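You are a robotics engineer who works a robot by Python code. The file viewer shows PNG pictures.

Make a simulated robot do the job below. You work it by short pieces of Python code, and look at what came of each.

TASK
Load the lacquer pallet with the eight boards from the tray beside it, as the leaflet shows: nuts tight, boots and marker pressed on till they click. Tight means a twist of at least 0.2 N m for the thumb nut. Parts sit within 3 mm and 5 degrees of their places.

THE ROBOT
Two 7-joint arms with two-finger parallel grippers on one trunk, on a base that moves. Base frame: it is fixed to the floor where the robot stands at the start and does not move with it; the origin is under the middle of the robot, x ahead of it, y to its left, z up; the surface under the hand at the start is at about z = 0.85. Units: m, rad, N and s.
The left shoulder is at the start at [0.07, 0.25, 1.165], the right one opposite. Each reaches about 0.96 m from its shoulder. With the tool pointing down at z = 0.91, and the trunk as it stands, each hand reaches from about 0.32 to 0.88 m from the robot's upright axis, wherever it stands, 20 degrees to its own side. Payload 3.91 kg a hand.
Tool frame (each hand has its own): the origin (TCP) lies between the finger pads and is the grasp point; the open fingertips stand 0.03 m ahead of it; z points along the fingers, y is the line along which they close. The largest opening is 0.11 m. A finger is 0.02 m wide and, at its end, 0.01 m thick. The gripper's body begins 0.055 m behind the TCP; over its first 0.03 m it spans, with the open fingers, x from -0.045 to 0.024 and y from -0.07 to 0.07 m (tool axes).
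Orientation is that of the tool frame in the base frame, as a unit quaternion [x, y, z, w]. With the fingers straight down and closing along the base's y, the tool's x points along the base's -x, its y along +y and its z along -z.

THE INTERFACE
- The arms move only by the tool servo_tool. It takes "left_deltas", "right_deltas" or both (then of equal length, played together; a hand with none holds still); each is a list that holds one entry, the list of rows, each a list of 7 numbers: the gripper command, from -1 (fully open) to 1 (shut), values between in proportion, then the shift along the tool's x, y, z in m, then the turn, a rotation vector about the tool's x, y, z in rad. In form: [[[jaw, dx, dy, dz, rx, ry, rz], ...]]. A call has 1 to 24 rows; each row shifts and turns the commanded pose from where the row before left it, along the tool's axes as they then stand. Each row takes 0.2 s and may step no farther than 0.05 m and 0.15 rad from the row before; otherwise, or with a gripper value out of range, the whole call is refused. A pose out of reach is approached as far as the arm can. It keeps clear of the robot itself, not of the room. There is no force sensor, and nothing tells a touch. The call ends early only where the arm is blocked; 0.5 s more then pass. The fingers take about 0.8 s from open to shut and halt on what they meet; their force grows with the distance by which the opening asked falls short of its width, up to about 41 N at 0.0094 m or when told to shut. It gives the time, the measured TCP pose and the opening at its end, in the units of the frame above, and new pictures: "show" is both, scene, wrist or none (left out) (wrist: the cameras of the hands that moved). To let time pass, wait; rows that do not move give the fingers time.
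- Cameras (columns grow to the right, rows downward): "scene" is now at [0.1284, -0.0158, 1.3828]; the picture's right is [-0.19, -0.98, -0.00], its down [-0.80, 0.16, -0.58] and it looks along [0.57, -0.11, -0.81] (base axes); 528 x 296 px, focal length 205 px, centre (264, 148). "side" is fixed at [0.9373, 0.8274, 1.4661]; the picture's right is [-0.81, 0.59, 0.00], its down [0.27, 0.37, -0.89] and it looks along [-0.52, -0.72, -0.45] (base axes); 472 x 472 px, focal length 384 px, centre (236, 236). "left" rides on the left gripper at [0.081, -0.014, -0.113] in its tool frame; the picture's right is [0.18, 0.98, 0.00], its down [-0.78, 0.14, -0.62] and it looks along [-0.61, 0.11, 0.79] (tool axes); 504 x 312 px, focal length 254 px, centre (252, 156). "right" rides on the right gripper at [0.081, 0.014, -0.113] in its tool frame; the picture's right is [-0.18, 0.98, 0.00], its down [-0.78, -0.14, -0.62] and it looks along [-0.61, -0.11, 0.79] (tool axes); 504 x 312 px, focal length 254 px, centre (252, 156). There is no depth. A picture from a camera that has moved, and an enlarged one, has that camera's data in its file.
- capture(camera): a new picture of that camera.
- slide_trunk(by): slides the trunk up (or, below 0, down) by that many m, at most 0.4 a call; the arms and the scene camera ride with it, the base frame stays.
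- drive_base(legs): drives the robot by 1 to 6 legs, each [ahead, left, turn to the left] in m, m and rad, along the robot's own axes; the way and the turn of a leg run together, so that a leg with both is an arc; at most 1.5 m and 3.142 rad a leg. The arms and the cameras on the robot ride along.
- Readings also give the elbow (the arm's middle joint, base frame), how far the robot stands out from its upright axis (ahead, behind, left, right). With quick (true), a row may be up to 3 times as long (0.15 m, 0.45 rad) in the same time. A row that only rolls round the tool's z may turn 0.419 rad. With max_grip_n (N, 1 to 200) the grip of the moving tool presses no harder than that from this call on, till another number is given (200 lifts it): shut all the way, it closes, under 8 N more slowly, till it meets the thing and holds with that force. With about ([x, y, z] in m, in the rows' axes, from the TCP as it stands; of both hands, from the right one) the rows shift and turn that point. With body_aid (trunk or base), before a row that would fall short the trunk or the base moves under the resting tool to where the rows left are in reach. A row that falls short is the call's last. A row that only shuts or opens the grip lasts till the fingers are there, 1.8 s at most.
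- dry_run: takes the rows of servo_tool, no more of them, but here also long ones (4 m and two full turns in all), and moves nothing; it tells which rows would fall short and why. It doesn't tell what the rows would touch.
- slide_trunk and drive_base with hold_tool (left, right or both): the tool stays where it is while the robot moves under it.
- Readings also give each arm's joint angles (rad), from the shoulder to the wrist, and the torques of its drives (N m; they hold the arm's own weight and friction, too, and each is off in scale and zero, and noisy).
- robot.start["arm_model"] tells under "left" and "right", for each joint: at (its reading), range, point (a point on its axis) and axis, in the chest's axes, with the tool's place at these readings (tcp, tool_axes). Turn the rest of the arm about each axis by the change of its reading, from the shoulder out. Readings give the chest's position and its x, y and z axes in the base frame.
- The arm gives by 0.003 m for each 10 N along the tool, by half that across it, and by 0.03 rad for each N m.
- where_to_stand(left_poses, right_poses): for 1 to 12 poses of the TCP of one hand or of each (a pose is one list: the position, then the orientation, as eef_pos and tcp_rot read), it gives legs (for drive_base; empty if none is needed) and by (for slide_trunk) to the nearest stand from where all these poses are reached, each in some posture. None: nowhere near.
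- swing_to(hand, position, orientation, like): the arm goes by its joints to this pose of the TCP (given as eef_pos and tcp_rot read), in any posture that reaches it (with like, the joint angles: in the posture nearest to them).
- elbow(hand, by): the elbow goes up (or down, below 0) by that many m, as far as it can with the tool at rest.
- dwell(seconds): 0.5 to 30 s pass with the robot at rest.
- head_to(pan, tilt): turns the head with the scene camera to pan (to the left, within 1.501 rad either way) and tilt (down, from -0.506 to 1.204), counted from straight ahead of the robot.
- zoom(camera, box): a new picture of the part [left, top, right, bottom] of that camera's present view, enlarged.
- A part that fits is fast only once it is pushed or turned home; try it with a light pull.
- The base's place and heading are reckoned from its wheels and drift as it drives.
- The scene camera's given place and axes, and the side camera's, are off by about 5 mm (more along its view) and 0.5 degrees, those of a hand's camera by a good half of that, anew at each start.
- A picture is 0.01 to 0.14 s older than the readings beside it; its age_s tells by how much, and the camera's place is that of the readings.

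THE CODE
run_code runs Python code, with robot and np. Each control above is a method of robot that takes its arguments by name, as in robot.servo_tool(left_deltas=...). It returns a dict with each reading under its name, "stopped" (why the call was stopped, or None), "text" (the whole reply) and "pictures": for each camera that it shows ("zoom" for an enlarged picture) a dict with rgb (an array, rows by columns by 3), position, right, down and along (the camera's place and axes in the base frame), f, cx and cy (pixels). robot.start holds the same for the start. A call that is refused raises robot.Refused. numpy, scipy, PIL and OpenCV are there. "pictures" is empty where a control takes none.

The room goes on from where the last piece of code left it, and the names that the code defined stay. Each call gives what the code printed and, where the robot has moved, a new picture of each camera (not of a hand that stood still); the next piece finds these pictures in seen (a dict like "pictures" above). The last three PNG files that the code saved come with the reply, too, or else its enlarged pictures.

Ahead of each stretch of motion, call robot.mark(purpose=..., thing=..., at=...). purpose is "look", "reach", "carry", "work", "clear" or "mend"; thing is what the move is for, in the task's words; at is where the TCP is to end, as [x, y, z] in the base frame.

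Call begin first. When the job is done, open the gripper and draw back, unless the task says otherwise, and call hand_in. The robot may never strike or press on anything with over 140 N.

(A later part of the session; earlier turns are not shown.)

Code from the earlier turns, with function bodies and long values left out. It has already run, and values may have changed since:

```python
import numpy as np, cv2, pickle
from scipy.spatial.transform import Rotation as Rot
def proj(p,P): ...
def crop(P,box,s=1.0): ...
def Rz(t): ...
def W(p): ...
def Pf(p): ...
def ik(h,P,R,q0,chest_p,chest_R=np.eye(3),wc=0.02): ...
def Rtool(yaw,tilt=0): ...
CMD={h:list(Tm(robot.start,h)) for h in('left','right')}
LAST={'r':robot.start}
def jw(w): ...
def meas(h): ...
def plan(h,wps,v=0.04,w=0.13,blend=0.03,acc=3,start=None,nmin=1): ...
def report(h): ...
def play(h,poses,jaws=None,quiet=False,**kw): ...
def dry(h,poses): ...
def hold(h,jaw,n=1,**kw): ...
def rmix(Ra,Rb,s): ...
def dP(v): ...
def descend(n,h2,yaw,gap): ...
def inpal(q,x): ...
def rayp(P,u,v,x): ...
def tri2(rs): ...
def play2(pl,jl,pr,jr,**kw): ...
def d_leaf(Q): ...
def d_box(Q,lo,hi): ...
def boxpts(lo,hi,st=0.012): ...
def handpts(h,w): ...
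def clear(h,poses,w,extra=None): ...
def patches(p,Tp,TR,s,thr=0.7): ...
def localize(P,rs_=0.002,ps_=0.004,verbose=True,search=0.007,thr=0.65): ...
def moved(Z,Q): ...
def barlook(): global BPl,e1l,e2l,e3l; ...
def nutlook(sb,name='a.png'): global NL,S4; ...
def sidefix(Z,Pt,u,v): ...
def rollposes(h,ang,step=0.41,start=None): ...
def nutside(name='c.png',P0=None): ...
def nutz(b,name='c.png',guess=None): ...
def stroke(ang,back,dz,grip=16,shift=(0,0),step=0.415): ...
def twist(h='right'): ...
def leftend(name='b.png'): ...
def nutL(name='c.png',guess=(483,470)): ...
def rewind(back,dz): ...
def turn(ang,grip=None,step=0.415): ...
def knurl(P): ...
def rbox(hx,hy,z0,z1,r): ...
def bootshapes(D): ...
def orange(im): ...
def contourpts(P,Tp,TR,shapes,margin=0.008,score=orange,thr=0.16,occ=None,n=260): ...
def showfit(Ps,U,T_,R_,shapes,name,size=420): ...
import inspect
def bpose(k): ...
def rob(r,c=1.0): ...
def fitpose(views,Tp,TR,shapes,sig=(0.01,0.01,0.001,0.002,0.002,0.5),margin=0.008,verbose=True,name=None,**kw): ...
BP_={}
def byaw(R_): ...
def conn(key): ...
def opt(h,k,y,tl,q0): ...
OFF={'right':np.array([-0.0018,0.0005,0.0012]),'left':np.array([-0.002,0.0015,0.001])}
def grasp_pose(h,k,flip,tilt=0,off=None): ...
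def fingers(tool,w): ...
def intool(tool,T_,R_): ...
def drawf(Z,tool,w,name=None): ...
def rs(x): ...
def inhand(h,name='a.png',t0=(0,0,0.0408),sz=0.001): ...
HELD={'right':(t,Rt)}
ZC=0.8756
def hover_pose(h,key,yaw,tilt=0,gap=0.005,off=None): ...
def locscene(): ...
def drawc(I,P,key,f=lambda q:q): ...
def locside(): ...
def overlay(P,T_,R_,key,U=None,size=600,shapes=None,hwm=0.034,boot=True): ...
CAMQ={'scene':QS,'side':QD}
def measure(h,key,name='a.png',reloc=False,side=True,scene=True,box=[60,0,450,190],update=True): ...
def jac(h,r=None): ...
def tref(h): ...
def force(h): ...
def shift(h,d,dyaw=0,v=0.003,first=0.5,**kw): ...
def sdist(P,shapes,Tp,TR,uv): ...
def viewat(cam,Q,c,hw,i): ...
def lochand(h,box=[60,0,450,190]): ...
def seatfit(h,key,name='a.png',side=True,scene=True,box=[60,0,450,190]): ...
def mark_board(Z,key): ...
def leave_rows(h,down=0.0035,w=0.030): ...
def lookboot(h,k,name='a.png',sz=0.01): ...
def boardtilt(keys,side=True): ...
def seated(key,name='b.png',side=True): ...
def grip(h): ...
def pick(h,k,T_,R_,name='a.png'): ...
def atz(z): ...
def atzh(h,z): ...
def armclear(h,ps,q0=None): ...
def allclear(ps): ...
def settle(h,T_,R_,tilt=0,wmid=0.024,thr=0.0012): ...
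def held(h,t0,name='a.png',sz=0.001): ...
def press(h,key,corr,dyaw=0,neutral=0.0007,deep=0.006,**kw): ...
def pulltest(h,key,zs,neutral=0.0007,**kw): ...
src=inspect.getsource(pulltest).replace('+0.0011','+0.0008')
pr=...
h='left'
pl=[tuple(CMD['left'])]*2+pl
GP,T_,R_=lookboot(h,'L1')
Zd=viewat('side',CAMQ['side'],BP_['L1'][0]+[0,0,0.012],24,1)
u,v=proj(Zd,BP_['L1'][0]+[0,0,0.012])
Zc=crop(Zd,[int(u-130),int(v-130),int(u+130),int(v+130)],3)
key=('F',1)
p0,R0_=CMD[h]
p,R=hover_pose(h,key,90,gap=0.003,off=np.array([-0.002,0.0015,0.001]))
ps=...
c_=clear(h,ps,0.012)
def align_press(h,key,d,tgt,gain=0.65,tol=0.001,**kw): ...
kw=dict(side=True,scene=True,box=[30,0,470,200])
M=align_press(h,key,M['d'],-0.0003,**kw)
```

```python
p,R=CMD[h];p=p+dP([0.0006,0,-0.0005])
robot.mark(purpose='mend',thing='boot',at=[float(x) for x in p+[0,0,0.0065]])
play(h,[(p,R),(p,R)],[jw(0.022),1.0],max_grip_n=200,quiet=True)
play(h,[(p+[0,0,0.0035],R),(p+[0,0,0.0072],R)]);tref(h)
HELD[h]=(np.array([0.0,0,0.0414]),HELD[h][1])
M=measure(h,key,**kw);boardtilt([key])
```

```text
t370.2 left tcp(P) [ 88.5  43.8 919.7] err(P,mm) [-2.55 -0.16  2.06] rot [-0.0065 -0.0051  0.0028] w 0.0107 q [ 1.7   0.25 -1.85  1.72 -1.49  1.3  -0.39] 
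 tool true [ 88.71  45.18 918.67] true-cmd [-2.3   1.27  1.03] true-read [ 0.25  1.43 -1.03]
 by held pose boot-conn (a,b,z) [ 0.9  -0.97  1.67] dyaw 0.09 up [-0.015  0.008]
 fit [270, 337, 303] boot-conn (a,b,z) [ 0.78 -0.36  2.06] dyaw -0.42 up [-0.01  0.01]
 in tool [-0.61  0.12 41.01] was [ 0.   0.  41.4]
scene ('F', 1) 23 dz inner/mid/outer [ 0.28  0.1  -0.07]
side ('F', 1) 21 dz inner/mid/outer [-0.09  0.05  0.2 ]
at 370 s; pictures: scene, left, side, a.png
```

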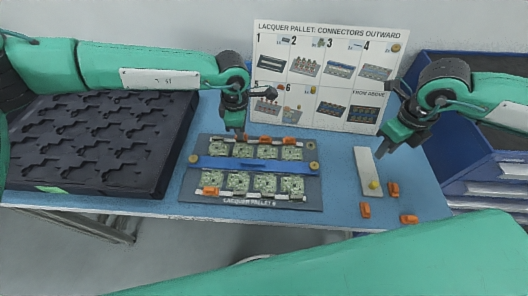

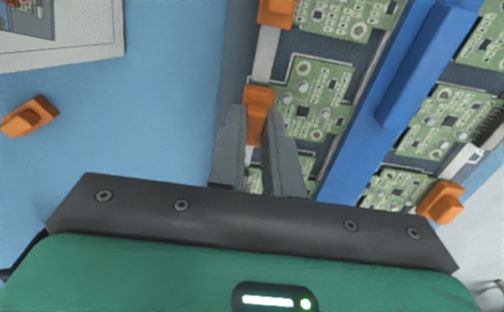

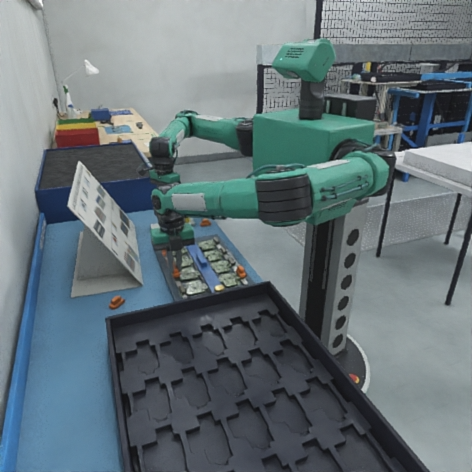

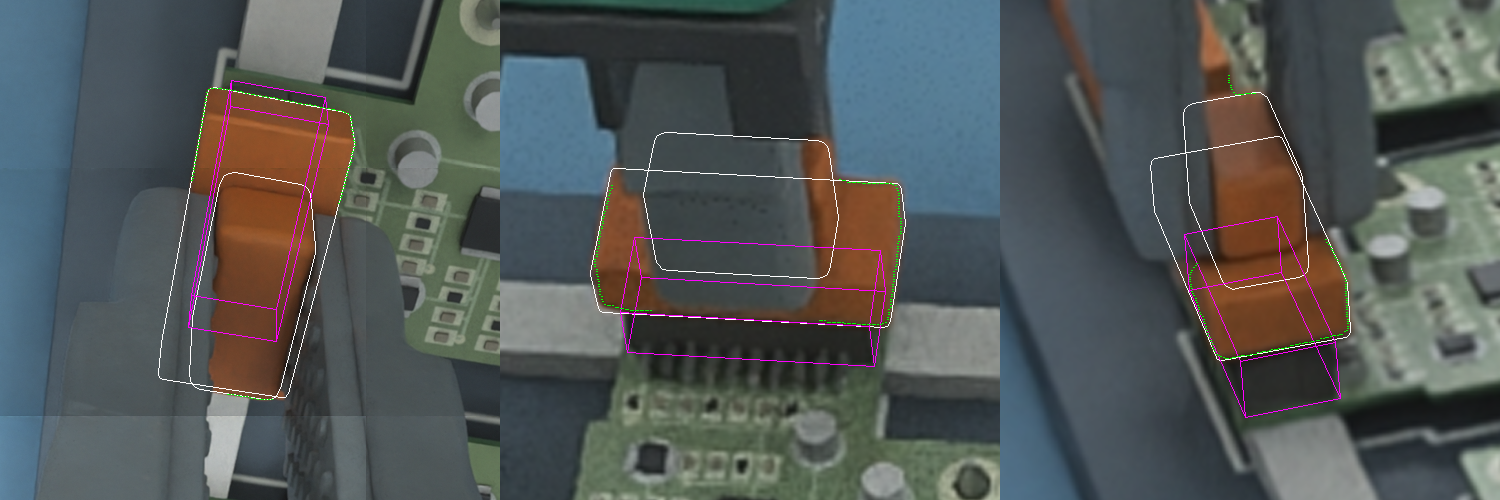

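```python
p,R=CMD[h];q=p+dP([-0.0006,0.0001,0]);R2=Rz(np.radians(0.3))@R
robot.mark(purpose='work',thing='boot',at=[float(x) for x in q-[0,0,0.008]])
play(h,[(q-[0,0,0.0008],R2),(q-[0,0,0.0032],R2),(q-[0,0,0.0058],R2)]);force(h);tref(h)
M=measure(h,key,update=False,**kw)
nd=(M['Q']['tool'][0]-CMD[h][0])[2];zs=M['Q']['tool'][0][2]-(M['d'][2]+0.0062)
if M['d'][2]<-0.002:
    z=CMD[h][0][2];z2=zs-nd-0.0075
    play(h,[atzh(h,z+(z2-z)*s) for s in (0.3,0.6,0.85,1,1)]);force(h)
    M=measure(h,key,update=False,**kw);zs=M['Q']['tool'][0][2]
    play(h,[atzh(h,zs-nd-0.003),atzh(h,zs-nd)]);force(h)
    M=measure(h,key,update=False,**kw)
```

```text
t371.1 left tcp(P) [ 88.4  43.5 913. ] err(P,mm) [-2.   -0.48  1.16] rot [-0.0064 -0.0051 -0.0052] w 0.0107 q [ 1.69  0.25 -1.86  1.72 -1.5   1.29 -0.39] 
 force on tool (a,b,z) [-0.8  0.8  1.6] dtau [-1.36  0.45  0.62 -0.44 -0.01 -0.26 -0.04]
 tool true [ 88.19  45.27 913.05] true-cmd [-2.22  1.26  1.21] true-read [-0.22  1.74  0.05]
 by held pose boot-conn (a,b,z) [ 0.26 -0.23 -3.56] dyaw -0.46 up [-0.01   0.009]
 fit [270, 337, 295] boot-conn (a,b,z) [ 0.21 -0.34 -3.19] dyaw -0.28 up [-0.005 -0.   ]
 in tool [-0.5   0.17 40.64] was [-0.61  0.12 41.01]
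t372.2 left tcp(P) [ 87.1  44.7 910. ] err(P,mm) [-3.35  0.71  8.67] rot [-0.0077 -0.0067 -0.0052] w 0.0107 q [ 1.68  0.25 -1.86  1.72 -1.51  1.28 -0.39] 
 force on tool (a,b,z) [-2.8  3.7 12.8] dtau [-4.09 -2.75 -4.84 -0.27 -0.16 -1.03  0.09]
 tool true [ 87.97  45.58 910.24] true-cmd [-2.45  1.58  8.91] true-read [0.9  0.86 0.24]
 by held pose boot-conn (a,b,z) [ 0.09 -0.02 -6.37] dyaw -0.47 up [-0.011  0.012]
 fit [270, 336, 295] boot-conn (a,b,z) [ 0.16 -0.27 -6.01] dyaw -0.46 up [-0.009  0.019]
 in tool [-0.36  0.05 40.65] was [-0.61  0.12 41.01]
t372.8 left tcp(P) [ 87.2  44.7 910.1] err(P,mm) [-3.23  0.64  1.08] rot [-0.0092 -0.0055 -0.0052] w 0.0107 q [ 1.68  0.25 -1.86  1.72 -1.51  1.29 -0.39] 
 force on tool (a,b,z) [-0.8 -0.8 -0.6] dtau [ 1.52 -0.01 -1.07 -0.24 -0.21  0.03  0.13]
 tool true [ 88.01  45.59 910.29] true-cmd [-2.41  1.58  1.27] true-read [0.82 0.94 0.19]
 by held pose boot-conn (a,b,z) [ 0.1  -0.04 -6.32] dyaw -0.51 up [-0.01   0.013]
 fit [269, 331, 296] boot-conn (a,b,z) [ 0.16 -0.32 -5.95] dyaw -0.41 up [-0.009  0.023]
 in tool [-0.33  0.06 40.64] was [-0.61  0.12 41.01]
at 373 s; pictures: scene, left, side, a.png
```

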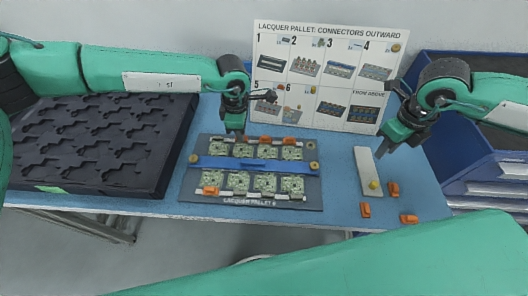

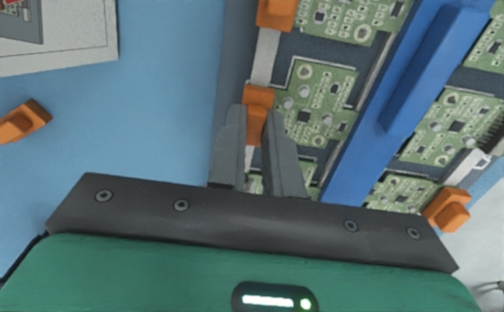

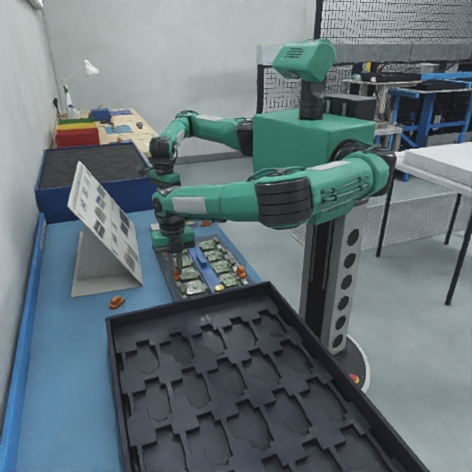

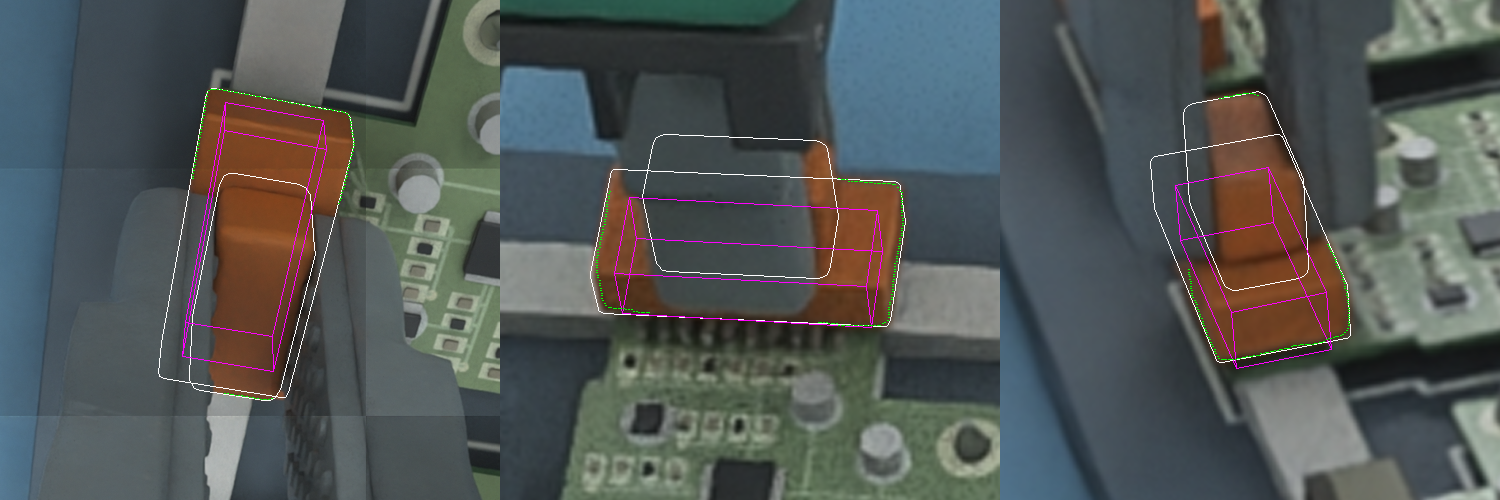

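```python
z=CMD[h][0][2]
play(h,[atzh(h,z+0.0005),atzh(h,z+0.0011)],max_grip_n=1.5);force(h)
T_,R_=seatfit(h,key,'b.png',**kw)
if (T_-conn(key))[2]<-0.0055:
    robot.mark(purpose='clear',thing='boot',at=[float(x) for x in atzh(h,z)[0]])
    play(h,[atzh(h,z),atzh(h,z),atzh(h,z)],[1.0,1.0,jw(0.028)])
    T_,R_=seatfit(h,key,**kw)
```

```text
t373.6 left tcp(P) [ 87.2  44.7 910.1] err(P,mm) [-3.23  0.64 -0.02] rot [-0.008  -0.0039 -0.0052] w 0.0116 q [ 1.68  0.25 -1.86  1.72 -1.5   1.29 -0.39] 
 force on tool (a,b,z) [ 0.5 -0.8 -3.2] dtau [ 2.02 -0.25  0.19 -0.02  0.02  0.23  0.09]
 tool true [ 88.1   45.53 910.4 ] true-cmd [-2.31  1.52  0.28] true-read [0.91 0.88 0.3 ]
 boot-conn [ 0.14 -0.26 -5.99] dyaw -0.4 up [-0.005  0.017] in tool [-0.41  0.01 40.79]
t374.5 left tcp(P) [ 87.5  45.1 910.4] err(P,mm) [-2.95  1.13  1.38] rot [-0.0084 -0.0011 -0.0052] w 0.0278 q [ 1.68  0.25 -1.86  1.72 -1.5   1.29 -0.4 ] 
 tool true [ 88.41  46.06 910.73] true-cmd [-2.01  2.05  1.71] true-read [0.94 0.92 0.33]
 boot-conn [ 0.03 -0.19 -5.98] dyaw -0.3 up [0.007 0.009] in tool [ 0.05  0.36 41.12]
at 375 s; pictures: scene, left, side, b.png, a.png
```

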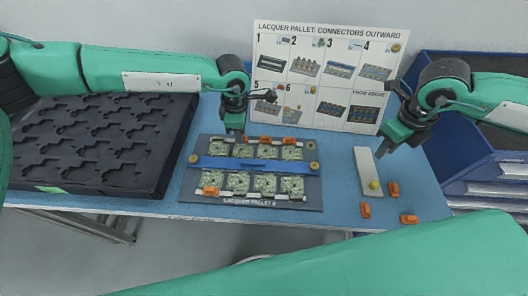

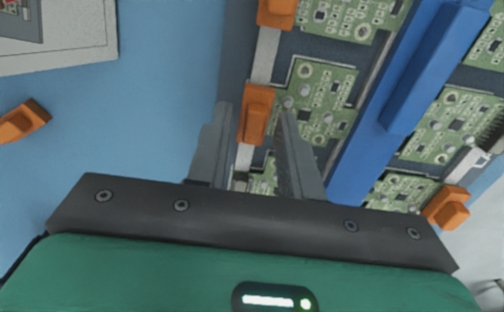

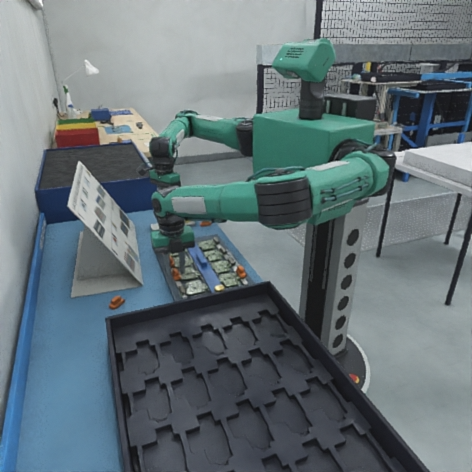

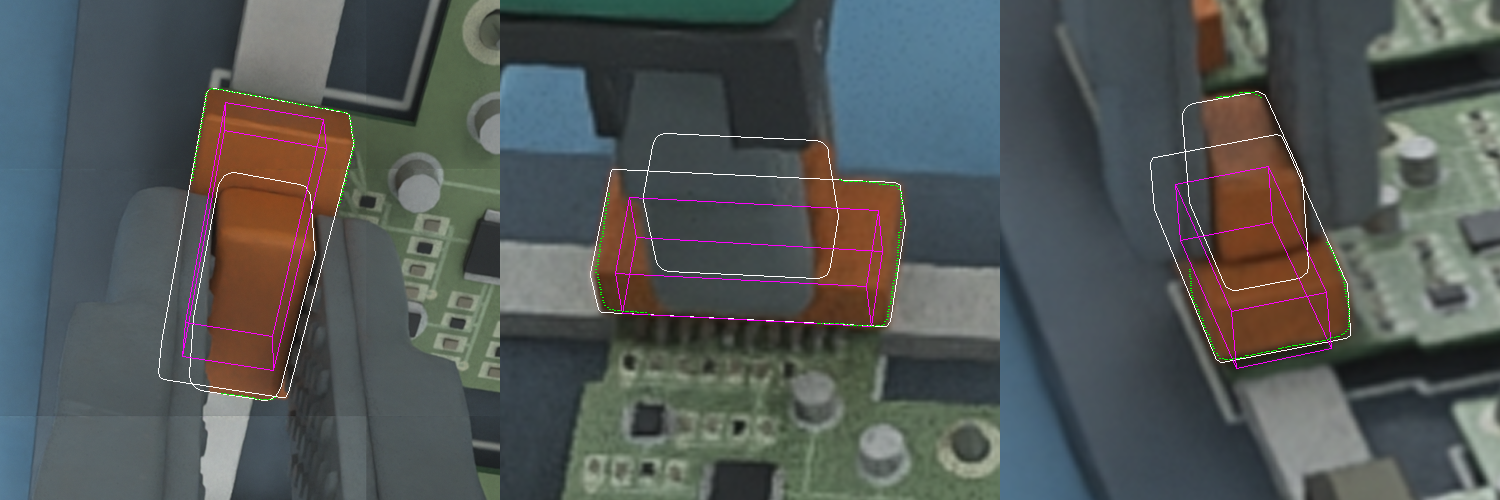

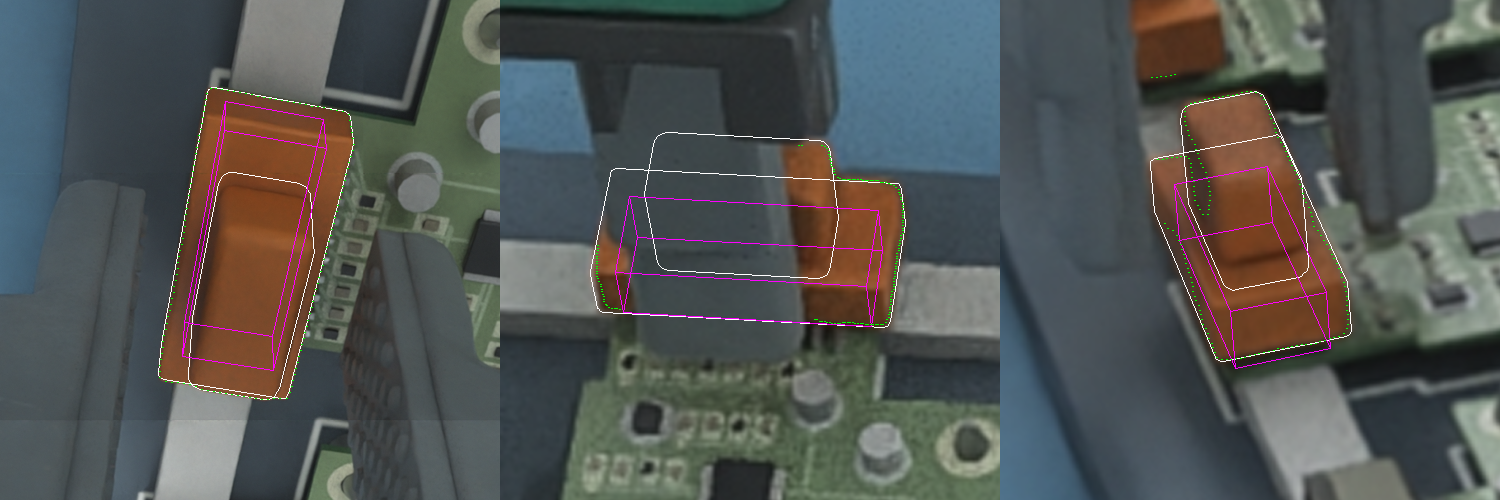

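```python
def press(h,key,corr,nd,dyaw=0,deep=0.007,**kw):
    """corr: lateral correction (a,b); boot is just above the connector; nd: free true-cmd in z"""
    t,Rt=HELD[h];p,R=CMD[h];R2=Rz(np.radians(dyaw))@R
    zs=ZC-0.0061-(R@t)[2];z0=p[2];z1=zs-nd+0.0012
    q=p+dP([corr[0],corr[1],0])
    robot.mark(purpose='work',thing='boot',at=[float(q[0]),float(q[1]),float(zs)])
    zz=[z0-0.0005,z0+(z1-z0)*0.5,z1]
    play(h,[(np.r_[q[:2],z],R2) for z in zz],quiet=True);F=force(h)
    if F[2]>7: print('resists early');report(h);return False
    z2=zs-nd-deep
    play(h,[atzh(h,z1+(z2-z1)*s) for s in (0.35,0.7,1,1)],quiet=True);F=force(h)
    M=measure(h,key,update=False,**kw)
    if M['held'][0][2]>-0.0052 or F[2]<8: print('not home?');return False
    return pulltest(h,key,M['Q']['tool'][0][2],nd,**kw)
def pulltest(h,key,zs,nd,**kw):
    z=zs-nd
    play(h,[atzh(h,z-0.003),atzh(h,z-0.0002)],quiet=True)
    play(h,[atzh(h,z+0.0005),atzh(h,z+0.0010)],max_grip_n=1.5,quiet=True);force(h)
    T_,R_=seatfit(h,key,'b.png',**kw)
    if (T_-conn(key))[2]>-0.0054: print('came up?');return False
    robot.mark(purpose='clear',thing='boot',at=[float(x) for x in atzh(h,z)[0]])
    play(h,[atzh(h,z-0.0002)]*3,[1.0,1.0,jw(0.028)])
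    T_,R_=seatfit(h,key,**kw);return (T_-conn(key))[2]
def align_press(h,key,d,tgt,gain=0.55,tol=0.001,dyaw=0,**kw):
    e=d-np.array([0,tgt,0])
    robot.mark(purpose='carry',thing='boot',at=[float(x) for x in CMD[h][0]+dP([-e[0],-e[1],0.0011-d[2]])])
    shift(h,[-gain*e[0],-gain*e[1],min(-0.0005,0.0011-d[2])],dyaw,v=0.002);tref(h)
    M=measure(h,key,update=False,**kw);e=M['d']-[0,tgt,0];nd=(M['Q']['tool'][0]-CMD[h][0])[2]
    if np.abs(e[:2]).max()<tol: print('RESULT',press(h,key,-0.6*e[:2],float(np.clip(nd,0.0005,0.0016)),**kw))
    else: print('still off',e)
    return M
p0,R0_=CMD[h];best=[]
for tl in (10,14):
  p,R=grasp_pose(h,'L2',0,tl,off=np.array([-0.0015,0.0005,0.0005]))
  for bm in (0.12,0.135):
    for zm in (0.925,0.94):
      for db in (0.004,0.009):
        wps=[(p0+[0,0,0.03],R0_),(W([0.17,bm,zm+0.005]),Rtool(55,tl*0.7)),(p+dP([0.0,db*2,0.028]),R),(p+dP([0,db*0.3,0.012]),R),(p,R)]
        dense=plan(h,wps,v=0.012,w=0.05,blend=0.015,acc=1);c=clear(h,dense,0.032);best.append((min(c[0],c[2]),c,tl,bm,zm,db,wps))
best.sort(key=lambda x:-x[0])
for b in best: print(b[:6])
```

```text
(np.float64(23.0), array([ 23., 519.,  41.]), 14, 0.12, 0.925, 0.004)
(np.float64(23.0), array([ 23., 519.,  41.]), 14, 0.12, 0.925, 0.009)
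(np.float64(23.0), array([ 23., 519.,  41.]), 14, 0.12, 0.94, 0.004)
(np.float64(23.0), array([ 23., 519.,  41.]), 14, 0.12, 0.94, 0.009)
(np.float64(23.0), array([ 23., 519.,  41.]), 14, 0.135, 0.925, 0.004)
(np.float64(23.0), array([ 23., 519.,  41.]), 14, 0.135, 0.925, 0.009)
(np.float64(23.0), array([ 23., 519.,  41.]), 14, 0.135, 0.94, 0.004)
(np.float64(23.0), array([ 23., 519.,  41.]), 14, 0.135, 0.94, 0.009)
(np.float64(21.0), array([ 21., 519.,  45.]), 10, 0.12, 0.925, 0.004)
(np.float64(21.0), array([ 21., 519.,  45.]), 10, 0.12, 0.925, 0.009)
(np.float64(21.0), array([ 21., 519.,  45.]), 10, 0.12, 0.94, 0.004)
(np.float64(21.0), array([ 21., 519.,  45.]), 10, 0.12, 0.94, 0.009)
(np.float64(21.0), array([ 21., 519.,  45.]), 10, 0.135, 0.925, 0.004)
(np.float64(21.0), array([ 21., 519.,  45.]), 10, 0.135, 0.925, 0.009)
(np.float64(21.0), array([ 21., 519.,  45.]), 10, 0.135, 0.94, 0.004)
(np.float64(21.0), array([ 21., 519.,  45.]), 10, 0.135, 0.94, 0.009)
at 375 s; pictures: none, as the robot has not moved
```

```python
tl=10;p,R=grasp_pose(h,'L2',0,tl,off=np.array([-0.0015,0.0005,0.0008]))
wps=[(p0+[0,0,0.03],R0_),(W([0.17,0.11,0.94]),Rtool(55,tl*0.7)),(p+dP([0.0,0.010,0.030]),R),(p+dP([0,0.001,0.012]),R),(p,R)]
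ps=plan(h,wps,v=0.026,w=0.13,blend=0.015,acc=3.5)
c_=clear(h,plan(h,wps,v=0.012,w=0.05,blend=0.015,acc=1),0.032);print(len(ps),c_,armclear(h,ps)[0].min(0),dry(h,ps)[:100]);assert c_[0]>=18
robot.mark(purpose='reach',thing='boot',at=[float(x) for x in p])
play(h,ps,jw(0.032),max_grip_n=200)
GP,T_,R_=lookboot(h,'L2');d,dy=settle(h,T_,R_,tl)
Zd=viewat('side',CAMQ['side'],BP_['L2'][0]+[0,0,0.012],24,1)
u,v=proj(Zd,BP_['L2'][0]+[0,0,0.012]);Zc=crop(Zd,[int(u-130),int(v-130),int(u+130),int(v+130)],3);drawf(Zc,meas(h),0.032,'b.png');
```

```text
14 [ 20. 519.  45.] [ 97. 642.   0.  42.] every row is in reach
t377.6 left tcp(P) [262.8  95.8 893.2] err(P,mm) [-1.76  0.07  2.32] rot [-0.0041 -0.0053  0.0005] w 0.0316 q [ 1.52  0.04 -1.73  0.85 -1.34  1.47 -1.97] 
 boot in tool [-2.81 -0.69 44.63] yaw 0.1 cmd-frame z 846.4 read tip above shoulder 5.2
 settle [ 0.12 -0.89 -2.35] dyaw -0.1
at 378 s; pictures: scene, left, side, a.png, b.png
```

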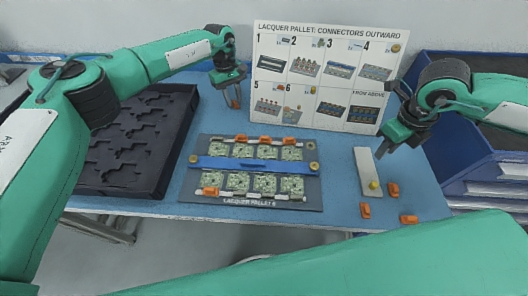

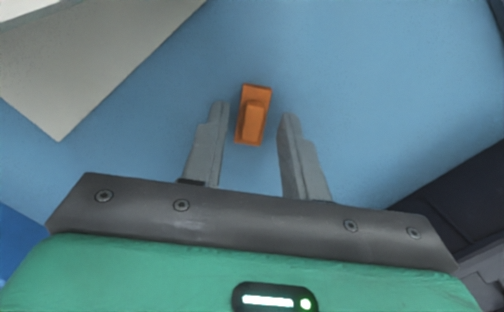

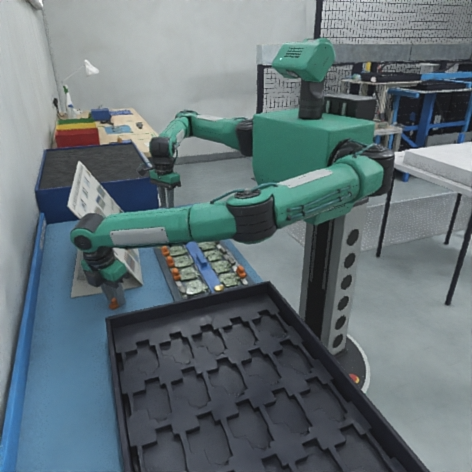

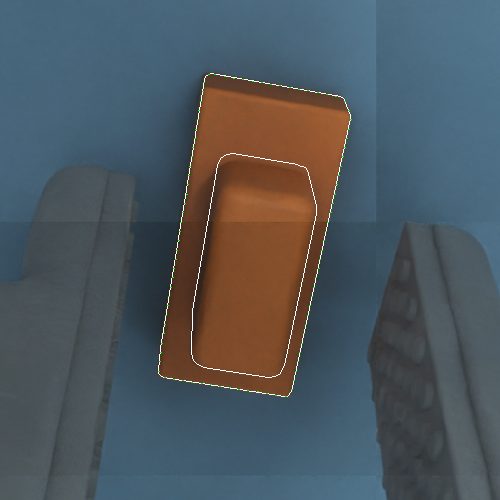

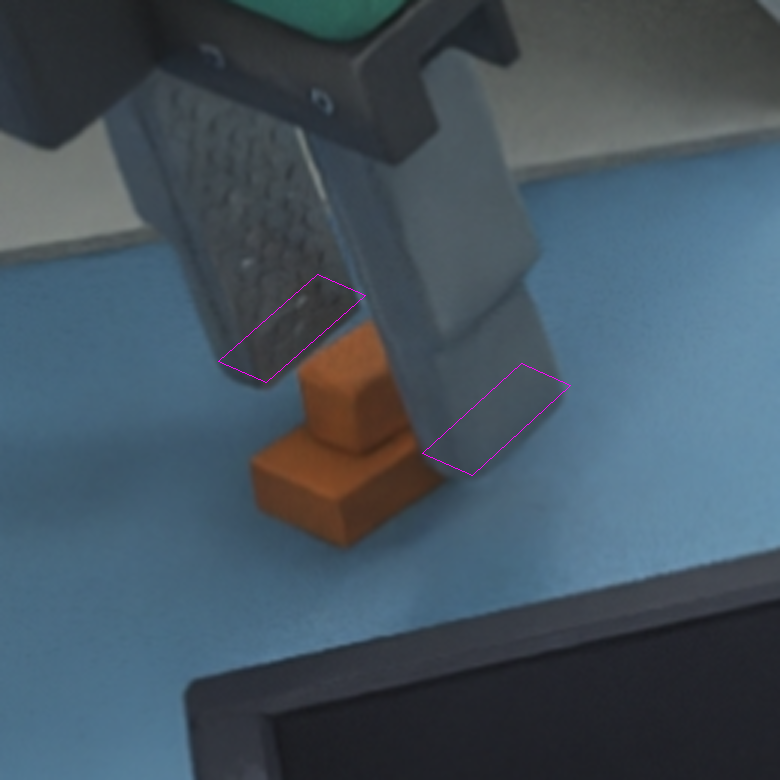

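```python
t0,_=intool(GP['tool'],T_,R_);t0[1]=0
hold(h,1.0,max_grip_n=200);held(h,t0-[0,0,0.0005],'b.png')
assert 0.0098<LAST['r']['left_grip_width']<0.0125
key=('F',0);p0,R0_=CMD[h]
p,R=hover_pose(h,key,90.3,tl,gap=0.003,off=np.array([-0.0023,0.0018,0.0012]))
wps=[(p0+dP([0.0,0.008,0.028]),R0_),(W([0.175,0.118,0.94]),Rtool(55,tl)),(p+[0,0,0.016],R),(p,R)]
ps=plan(h,wps,v=0.025,w=0.13,blend=0.015,acc=3.5)
print(np.array([np.round(Pf(x[0]+x[1]@HELD[h][0])*1000) for x in ps]))
c_=clear(h,plan(h,wps,v=0.012,w=0.05,blend=0.015,acc=1),0.012);print(len(ps),c_,dry(h,ps)[:100]);assert c_[0]>=17 and c_[2]>15
robot.mark(purpose='carry',thing='boot',at=[float(x) for x in p])
play(h,ps);tref(h)
kw=dict(side=True,scene=True,box=[150,0,480,200])
M=measure(h,key,reloc=True,**kw)
```

```text
t378.4 left tcp(P) [263.3  95.9 892.9] err(P,mm) [-1.28  0.2   2.02] rot [-0.0032 -0.0026  0.0003] w 0.0108 q [ 1.52  0.04 -1.73  0.84 -1.34  1.47 -1.97] 
 fit: n [277] inl 1.00 med 0.02 pos [260.13  92.5  846.93] yaw -142.6 tilt [ 0. -0.]
 w 10.8 held [-2.18  0.42 44.24] yaw 0.1 up [ 0.172 -0.005 -0.985]
[[260.  94. 851.]
 [260.  97. 862.]
 [252. 102. 876.]
 [231. 105. 882.]
 [209. 108. 887.]
 [187. 111. 892.]
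 [166. 114. 896.]
 [150. 115. 895.]
 [135. 116. 895.]
 [119. 117. 894.]
 [104. 118. 894.]
 [ 93. 119. 889.]
 [ 91. 119. 881.]
 [ 91. 119. 877.]]
14 [ 24. 599.  47.] every row is in reach
t381.6 left tcp(P) [ 89.2 123.5 921.5] err(P,mm) [-2.08 -0.91  0.16] rot [-0.0037 -0.0017 -0.0047] w 0.0108 q [ 1.66  0.5  -1.82  1.78 -1.44  1.2  -0.59] 
 tool true [ 89.23 125.79 921.48] true-cmd [-2.06  1.41  0.14] true-read [ 0.02  2.32 -0.02]
 by held pose boot-conn (a,b,z) [ 0.36 -0.55  1.96] dyaw 0.14 up [0.002 0.005]
 loc: boards 8 n 181 rms 0.13 shift [ 0.42 -0.73 -0.53] rot [0.0015 0.     0.001 ] 
 fit [278, 417, 302] boot-conn (a,b,z) [ 0.55 -0.89  2.92] dyaw -0.09 up [ 0.    -0.002]
 in tool [-1.67  0.23 43.35] was [-2.18  0.42 44.24]
at 382 s; pictures: scene, left, side, b.png, a.png
```

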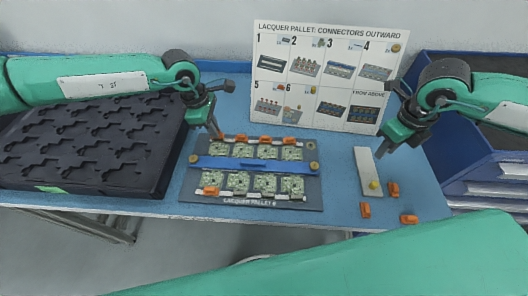

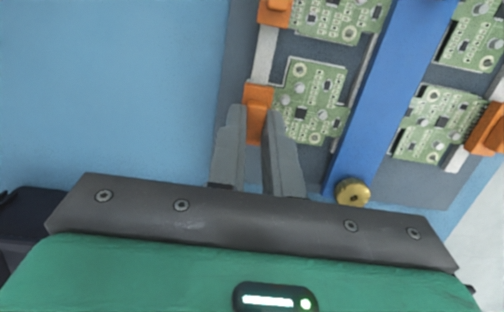

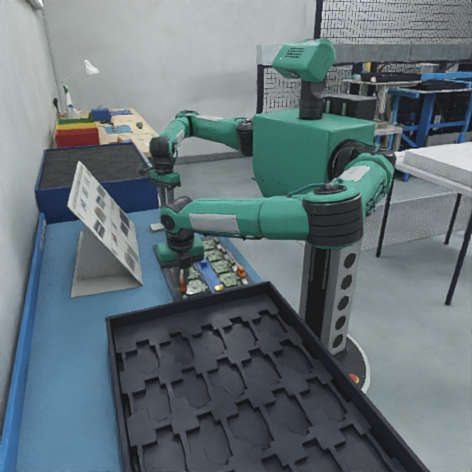

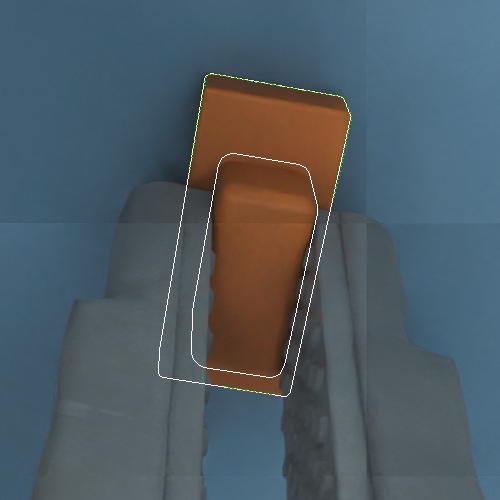

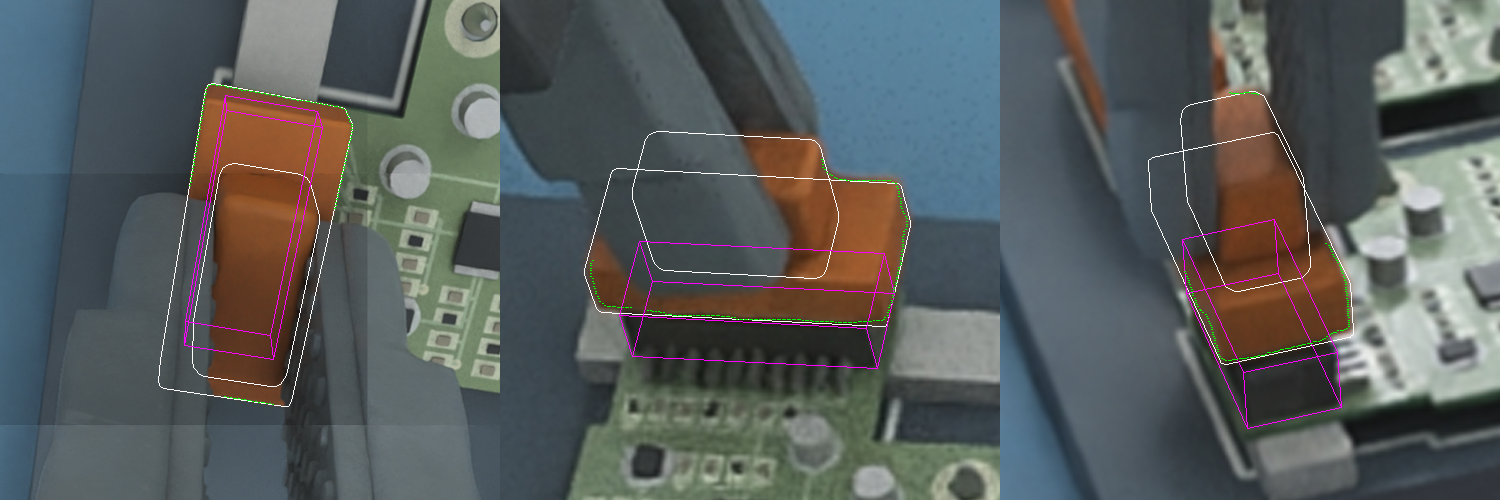

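```python
M=align_press(h,key,M['d'],-0.0003,**kw)
```

```text
t382.3 left tcp(P) [ 90.2 125.7 920.3] err(P,mm) [-0.82  0.99  0.77] rot [-0.0038 -0.0018 -0.0062] w 0.0108 q [ 1.66  0.51 -1.82  1.78 -1.44  1.2  -0.6 ] 
 tool true [ 89.36 127.38 919.71] true-cmd [-1.63  2.67  0.19] true-read [-0.81  1.68 -0.59]
 by held pose boot-conn (a,b,z) [0.69 0.68 1.15] dyaw -0.15 up [-0.    -0.002]
 fit [278, 425, 301] boot-conn (a,b,z) [0.7  0.64 1.3 ] dyaw -0.15 up [-0.003 -0.005]
 in tool [-1.61  0.21 43.21] was [-1.67  0.23 43.35]
 force on tool (a,b,z) [-0.3  0.7  0.4] dtau [-0.45 -0.25  0.41 -0.2   0.05 -0.12 -0.04]
 force on tool (a,b,z) [-2.   2.7  9.9] dtau [-4.23 -0.92 -3.29  0.21 -0.19 -0.54  0.07]
 tool true [ 88.24 126.66 912.15] true-cmd [-2.33  2.52  7.17] true-read [-1.26  1.56  0.05]
 by held pose boot-conn (a,b,z) [-0.22  0.03 -6.42] dyaw -0.16 up [-0.005 -0.003]
 fit [278, 406, 306] boot-conn (a,b,z) [-0.07  0.07 -6.35] dyaw -0.37 up [-0.009 -0.004]
 in tool [-1.7   0.07 43.28] was [-1.67  0.23 43.35]
 force on tool (a,b,z) [-0.1  1.6 -2.3] dtau [ 0.98 -0.72  1.4   0.25  0.23 -0.41  0.1 ]
 tool true [ 88.35 126.64 912.19] true-cmd [-2.22  2.5  -0.46] true-read [-1.21  1.73  0.09]
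 boot-conn [-0.08 -0.   -6.31] dyaw -0.4 up [-0.006 -0.004] in tool [-1.64 -0.02 43.3 ]
t387.0 left tcp(P) [ 89.5 124.8 912. ] err(P,mm) [-1.09  0.65  0.55] rot [-0.0009 -0.0016 -0.0075] w 0.0277 q [ 1.64  0.5  -1.83  1.78 -1.46  1.19 -0.59] 
 tool true [ 88.85 125.98 911.85] true-cmd [-1.72  1.84  0.4 ] true-read [-0.63  1.19 -0.15]
 boot-conn [-0.18 -0.12 -6.17] dyaw -0.1 up [0.006 0.004] in tool [-2.04  0.52 42.72]
RESULT -0.00616916025024572
at 387 s; pictures: scene, left, side, b.png, a.png
```

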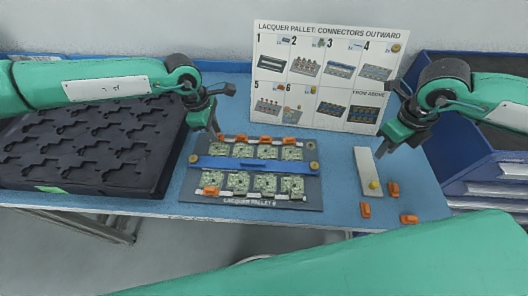

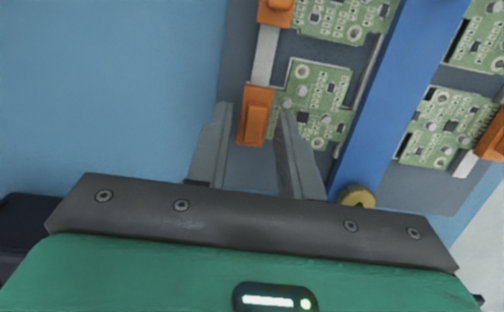

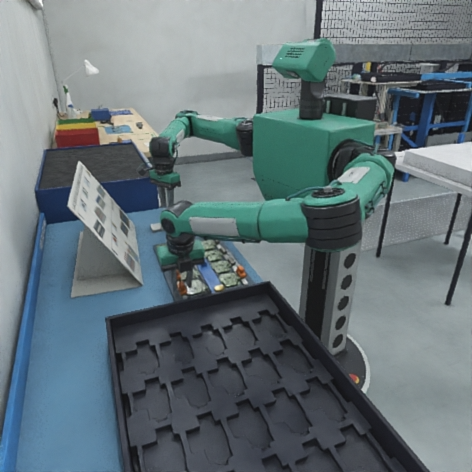

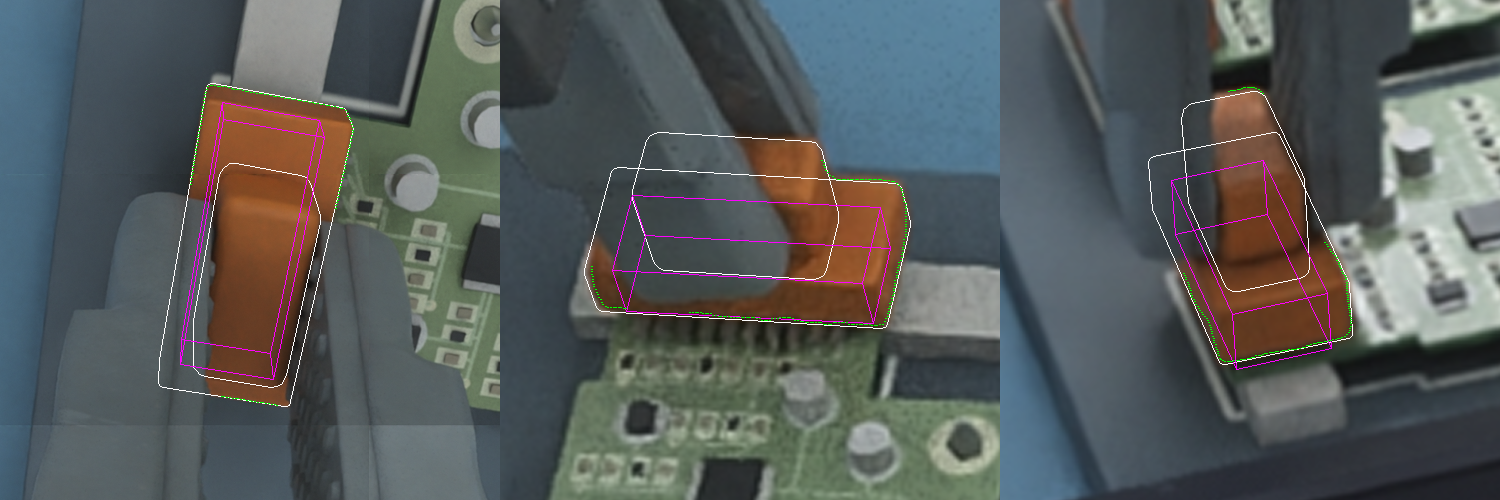

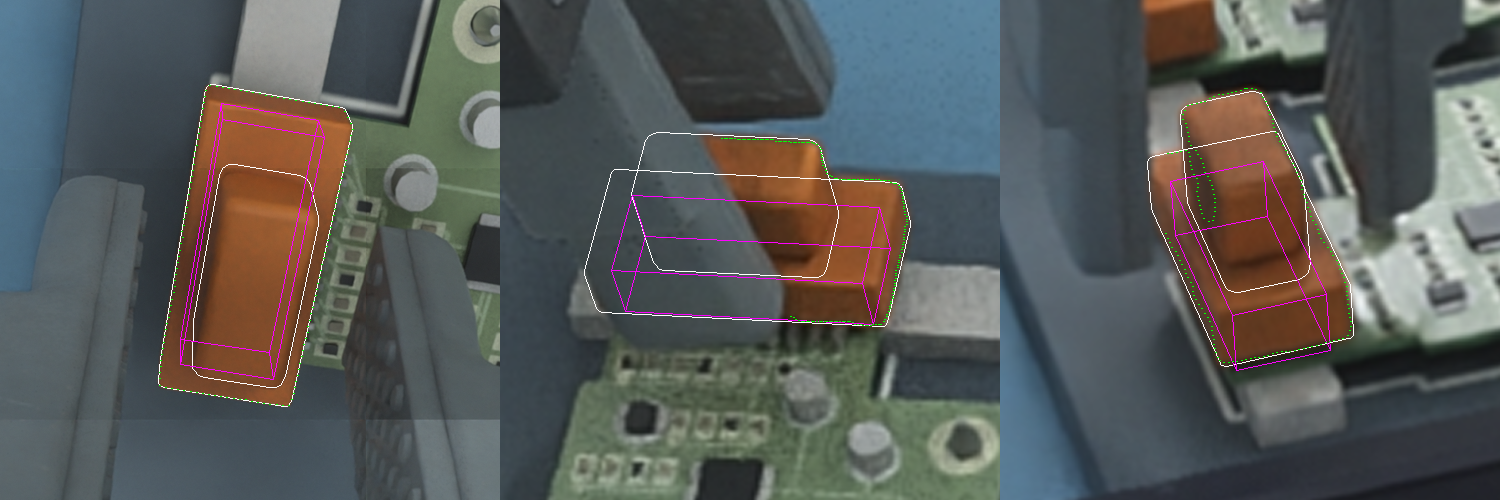

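```python
r=LAST['r'];cp=np.array(r['chest position']);qr=np.array(r['right_joint angles']);print(cp)
pts=[('R3',Pf(BP_['R3'][0])[:2],-182.4),('R4',Pf(BP_['R4'][0])[:2],-179.8),('R5',Pf(BP_['R5'][0])[:2],-85.4),('mk',(-0.04,-0.327),-135),('N1',(-0.088,0.027),-90),('N3',(-0.089,-0.12),-90),('mid',(-0.09,-0.22),-135),('hole',(0.09,-0.17),-135)]
for up in (0.15,0.18,0.21,0.24):
    print('up',up)
    for n,ab,y in pts:
        s=''
        for z in (0.89,0.945):
            q=qr.copy();q[6]=0.6-np.radians(y+150)
            for u in np.linspace(0,1,5):
                q,e,m,el=ik('right',W([0.025+(ab[0]-0.025)*u,-0.345+(ab[1]+0.345)*u,z]),Rtool(y),q,cp+[0,0,up])
            s+=' | e%.3f m%.2f %s el%s'%(e,m,np.round(q,2),np.round(el,2))
        print(' ',n,s)
poses=[list(map(float,W([ab[0],ab[1],z])))+list(map(float,Rot.from_matrix(Rtool(y)).as_quat())) for n,ab,y in pts[:6] for z in (0.89,0.945)]
print(robot.where_to_stand(right_poses=poses)['text'])
```

```text
[ 0.0041 -0.0013  1.1637]
up 0.15
  R3  | e0.000 m0.23 [ 0.46  1.51 -1.27  2.28 -2.21  1.04  1.25] el[ 0.1  -0.65  1.28] | e0.000 m0.13 [ 0.55  1.6  -1.24  2.38 -2.09  1.1   1.22] el[ 0.08 -0.65  1.31]
  R4  | e0.000 m0.07 [ 0.5   1.3  -1.39  2.44 -2.43  1.27  1.51] el[ 0.13 -0.63  1.21] | e0.022 m0.00 [ 0.61  1.37 -1.37  2.51 -2.3   1.33  1.52] el[ 0.13 -0.64  1.24]
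  R5  | e0.000 m0.10 [ 0.26  1.62 -1.3   2.42 -2.44  0.92 -0.27] el[ 0.08 -0.65  1.32] | e0.007 m0.00 [ 0.43  1.74 -1.36  2.51 -2.31  0.95 -0.34] el[ 0.05 -0.65  1.36]
  mk  | e0.000 m0.20 [ 0.63  1.36 -1.39  2.31 -2.25  1.18  0.55] el[ 0.13 -0.64  1.23] | e0.000 m0.11 [ 0.74  1.43 -1.38  2.41 -2.13  1.25  0.54] el[ 0.12 -0.64  1.26]
  N1  | e0.000 m0.51 [ 1.17  0.3  -1.87  2.   -2.1   1.38  0.51] el[ 0.43 -0.35  1.16] | e0.000 m0.43 [ 1.3   0.29 -1.85  2.09 -1.97  1.4   0.56] el[ 0.44 -0.35  1.21]
  N3  | e0.000 m0.23 [ 1.02  0.72 -1.81  2.28 -2.28  1.42  0.36] el[ 0.34 -0.5   1.15] | e0.000 m0.14 [ 1.17  0.72 -1.81  2.38 -2.15  1.46  0.42] el[ 0.36 -0.5   1.19]
  mid  | e0.000 m0.12 [ 0.79  1.05 -1.62  2.39 -2.37  1.39  0.9 ] el[ 0.22 -0.59  1.16] | e0.000 m0.02 [ 0.94  1.08 -1.63  2.5  -2.25  1.45  0.94] el[ 0.24 -0.59  1.19]
  hole  | e0.000 m0.57 [ 1.09  0.87 -1.62  1.94 -2.02  1.3   0.61] el[ 0.31 -0.54  1.19] | e0.000 m0.49 [ 1.2   0.91 -1.64  2.02 -1.93  1.36  0.64] el[ 0.31 -0.55  1.22]
up 0.18
  R3  | e0.000 m0.29 [ 0.4   1.46 -1.27  2.22 -2.26  1.01  1.26] el[ 0.1  -0.65  1.29] | e0.000 m0.18 [ 0.5   1.55 -1.26  2.33 -2.16  1.06  1.24] el[ 0.09 -0.65  1.32]
  R4  | e0.000 m0.14 [ 0.44  1.26 -1.39  2.37 -2.48  1.23  1.51] el[ 0.13 -0.62  1.22] | e0.000 m0.02 [ 0.56  1.33 -1.4   2.49 -2.38  1.3   1.52] el[ 0.13 -0.63  1.25]
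  R5  | e0.000 m0.16 [ 0.14  1.55 -1.22  2.35 -2.5   0.91 -0.26] el[ 0.08 -0.65  1.32] | e0.000 m0.05 [ 0.34  1.67 -1.34  2.47 -2.39  0.93 -0.3 ] el[ 0.07 -0.65  1.37]
  mk  | e0.000 m0.27 [ 0.58  1.31 -1.4   2.25 -2.3   1.14  0.55] el[ 0.14 -0.63  1.25] | e0.000 m0.16 [ 0.68  1.39 -1.39  2.36 -2.2   1.21  0.54] el[ 0.13 -0.64  1.28]
  N1  | e0.000 m0.56 [ 1.11  0.3  -1.87  1.95 -2.15  1.36  0.48] el[ 0.42 -0.35  1.17] | e0.000 m0.47 [ 1.23  0.29 -1.86  2.04 -2.04  1.39  0.53] el[ 0.43 -0.35  1.21]
  N3  | e0.000 m0.29 [ 0.96  0.71 -1.8   2.22 -2.33  1.39  0.33] el[ 0.33 -0.5   1.16] | e0.000 m0.19 [ 1.08  0.72 -1.81  2.33 -2.22  1.44  0.39] el[ 0.35 -0.5   1.2 ]
  mid  | e0.000 m0.19 [ 0.73  1.03 -1.61  2.32 -2.43  1.35  0.89] el[ 0.22 -0.58  1.18] | e0.000 m0.07 [ 0.85  1.07 -1.62  2.44 -2.32  1.42  0.92] el[ 0.23 -0.59  1.21]
  hole  | e0.000 m0.63 [ 1.03  0.85 -1.62  1.89 -2.07  1.26  0.6 ] el[ 0.31 -0.54  1.2 ] | e0.000 m0.53 [ 1.14  0.89 -1.63  1.98 -1.98  1.33  0.62] el[ 0.31 -0.55  1.23]
up 0.21
  R3  | e0.000 m0.35 [ 0.36  1.4  -1.26  2.16 -2.31  0.98  1.26] el[ 0.11 -0.64  1.3 ] | e0.000 m0.24 [ 0.45  1.5  -1.27  2.27 -2.22  1.03  1.25] el[ 0.1  -0.65  1.33]
  R4  | e0.000 m0.21 [ 0.4   1.22 -1.39  2.3  -2.52  1.19  1.5 ] el[ 0.13 -0.62  1.23] | e0.000 m0.08 [ 0.49  1.29 -1.39  2.43 -2.44  1.26  1.51] el[ 0.13 -0.63  1.26]
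  R5  | e0.000 m0.23 [-0.04  1.48 -1.07  2.28 -2.53  0.9  -0.27] el[ 0.08 -0.65  1.32] | e0.000 m0.11 [ 0.24  1.61 -1.29  2.4  -2.45  0.92 -0.27] el[ 0.08 -0.65  1.37]
  mk  | e0.000 m0.33 [ 0.54  1.27 -1.41  2.18 -2.34  1.1   0.55] el[ 0.14 -0.63  1.26] | e0.000 m0.21 [ 0.62  1.35 -1.39  2.3  -2.25  1.17  0.55] el[ 0.14 -0.64  1.29]
  N1  | e0.000 m0.62 [ 1.05  0.29 -1.88  1.89 -2.2   1.34  0.45] el[ 0.4  -0.35  1.18] | e0.000 m0.52 [ 1.16  0.3  -1.87  2.   -2.11  1.38  0.5 ] el[ 0.42 -0.35  1.22]
  N3  | e0.000 m0.36 [ 0.9   0.7  -1.8   2.16 -2.38  1.35  0.3 ] el[ 0.32 -0.49  1.17] | e0.000 m0.24 [ 1.01  0.72 -1.81  2.27 -2.29  1.42  0.35] el[ 0.33 -0.5   1.2 ]
  mid  | e0.000 m0.26 [ 0.68  1.   -1.62  2.26 -2.47  1.3   0.87] el[ 0.21 -0.58  1.19] | e0.000 m0.13 [ 0.78  1.05 -1.62  2.38 -2.38  1.38  0.9 ] el[ 0.22 -0.59  1.22]
  hole  | e0.000 m0.68 [ 0.98  0.83 -1.63  1.83 -2.1   1.22  0.59] el[ 0.31 -0.53  1.22] | e0.000 m0.58 [ 1.08  0.87 -1.62  1.93 -2.03  1.29  0.61] el[ 0.31 -0.54  1.24]
up 0.24
  R3  | e0.000 m0.42 [ 0.32  1.35 -1.26  2.09 -2.34  0.96  1.26] el[ 0.11 -0.64  1.31] | e0.000 m0.30 [ 0.4   1.45 -1.27  2.21 -2.27  1.01  1.26] el[ 0.1  -0.64  1.34]
  R4  | e0.000 m0.29 [ 0.36  1.18 -1.39  2.23 -2.56  1.15  1.49] el[ 0.13 -0.61  1.25] | e0.000 m0.15 [ 0.43  1.25 -1.39  2.36 -2.49  1.22  1.51] el[ 0.13 -0.62  1.28]
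  R5  | e0.000 m0.31 [-0.15  1.41 -0.97  2.2  -2.56  0.9  -0.31] el[ 0.07 -0.64  1.32] | e0.000 m0.18 [ 0.09  1.54 -1.18  2.34 -2.5   0.91 -0.26] el[ 0.08 -0.65  1.38]
  mk  | e0.000 m0.40 [ 0.5   1.23 -1.42  2.11 -2.38  1.06  0.55] el[ 0.15 -0.62  1.27] | e0.000 m0.28 [ 0.57  1.31 -1.4   2.24 -2.31  1.14  0.55] el[ 0.14 -0.63  1.3 ]
  N1  | e0.000 m0.61 [ 1.    0.29 -1.89  1.83 -2.25  1.3   0.42] el[ 0.39 -0.35  1.19] | e0.000 m0.57 [ 1.1   0.3  -1.88  1.94 -2.16  1.36  0.47] el[ 0.41 -0.35  1.22]
  N3  | e0.000 m0.43 [ 0.85  0.69 -1.81  2.09 -2.43  1.31  0.28] el[ 0.31 -0.49  1.19] | e0.000 m0.30 [ 0.95  0.71 -1.8   2.21 -2.34  1.38  0.32] el[ 0.32 -0.5   1.22]
  mid  | e0.000 m0.33 [ 0.63  0.97 -1.62  2.18 -2.51  1.25  0.86] el[ 0.21 -0.57  1.21] | e0.000 m0.20 [ 0.72  1.02 -1.61  2.31 -2.44  1.34  0.88] el[ 0.22 -0.58  1.23]
  hole  | e0.000 m0.73 [ 0.94  0.8  -1.64  1.77 -2.13  1.18  0.57] el[ 0.31 -0.52  1.23] | e0.000 m0.63 [ 1.02  0.85 -1.62  1.88 -2.07  1.26  0.6 ] el[ 0.31 -0.54  1.26]
legs: []
by: 0.2
at 387 s; pictures: scene, side
```

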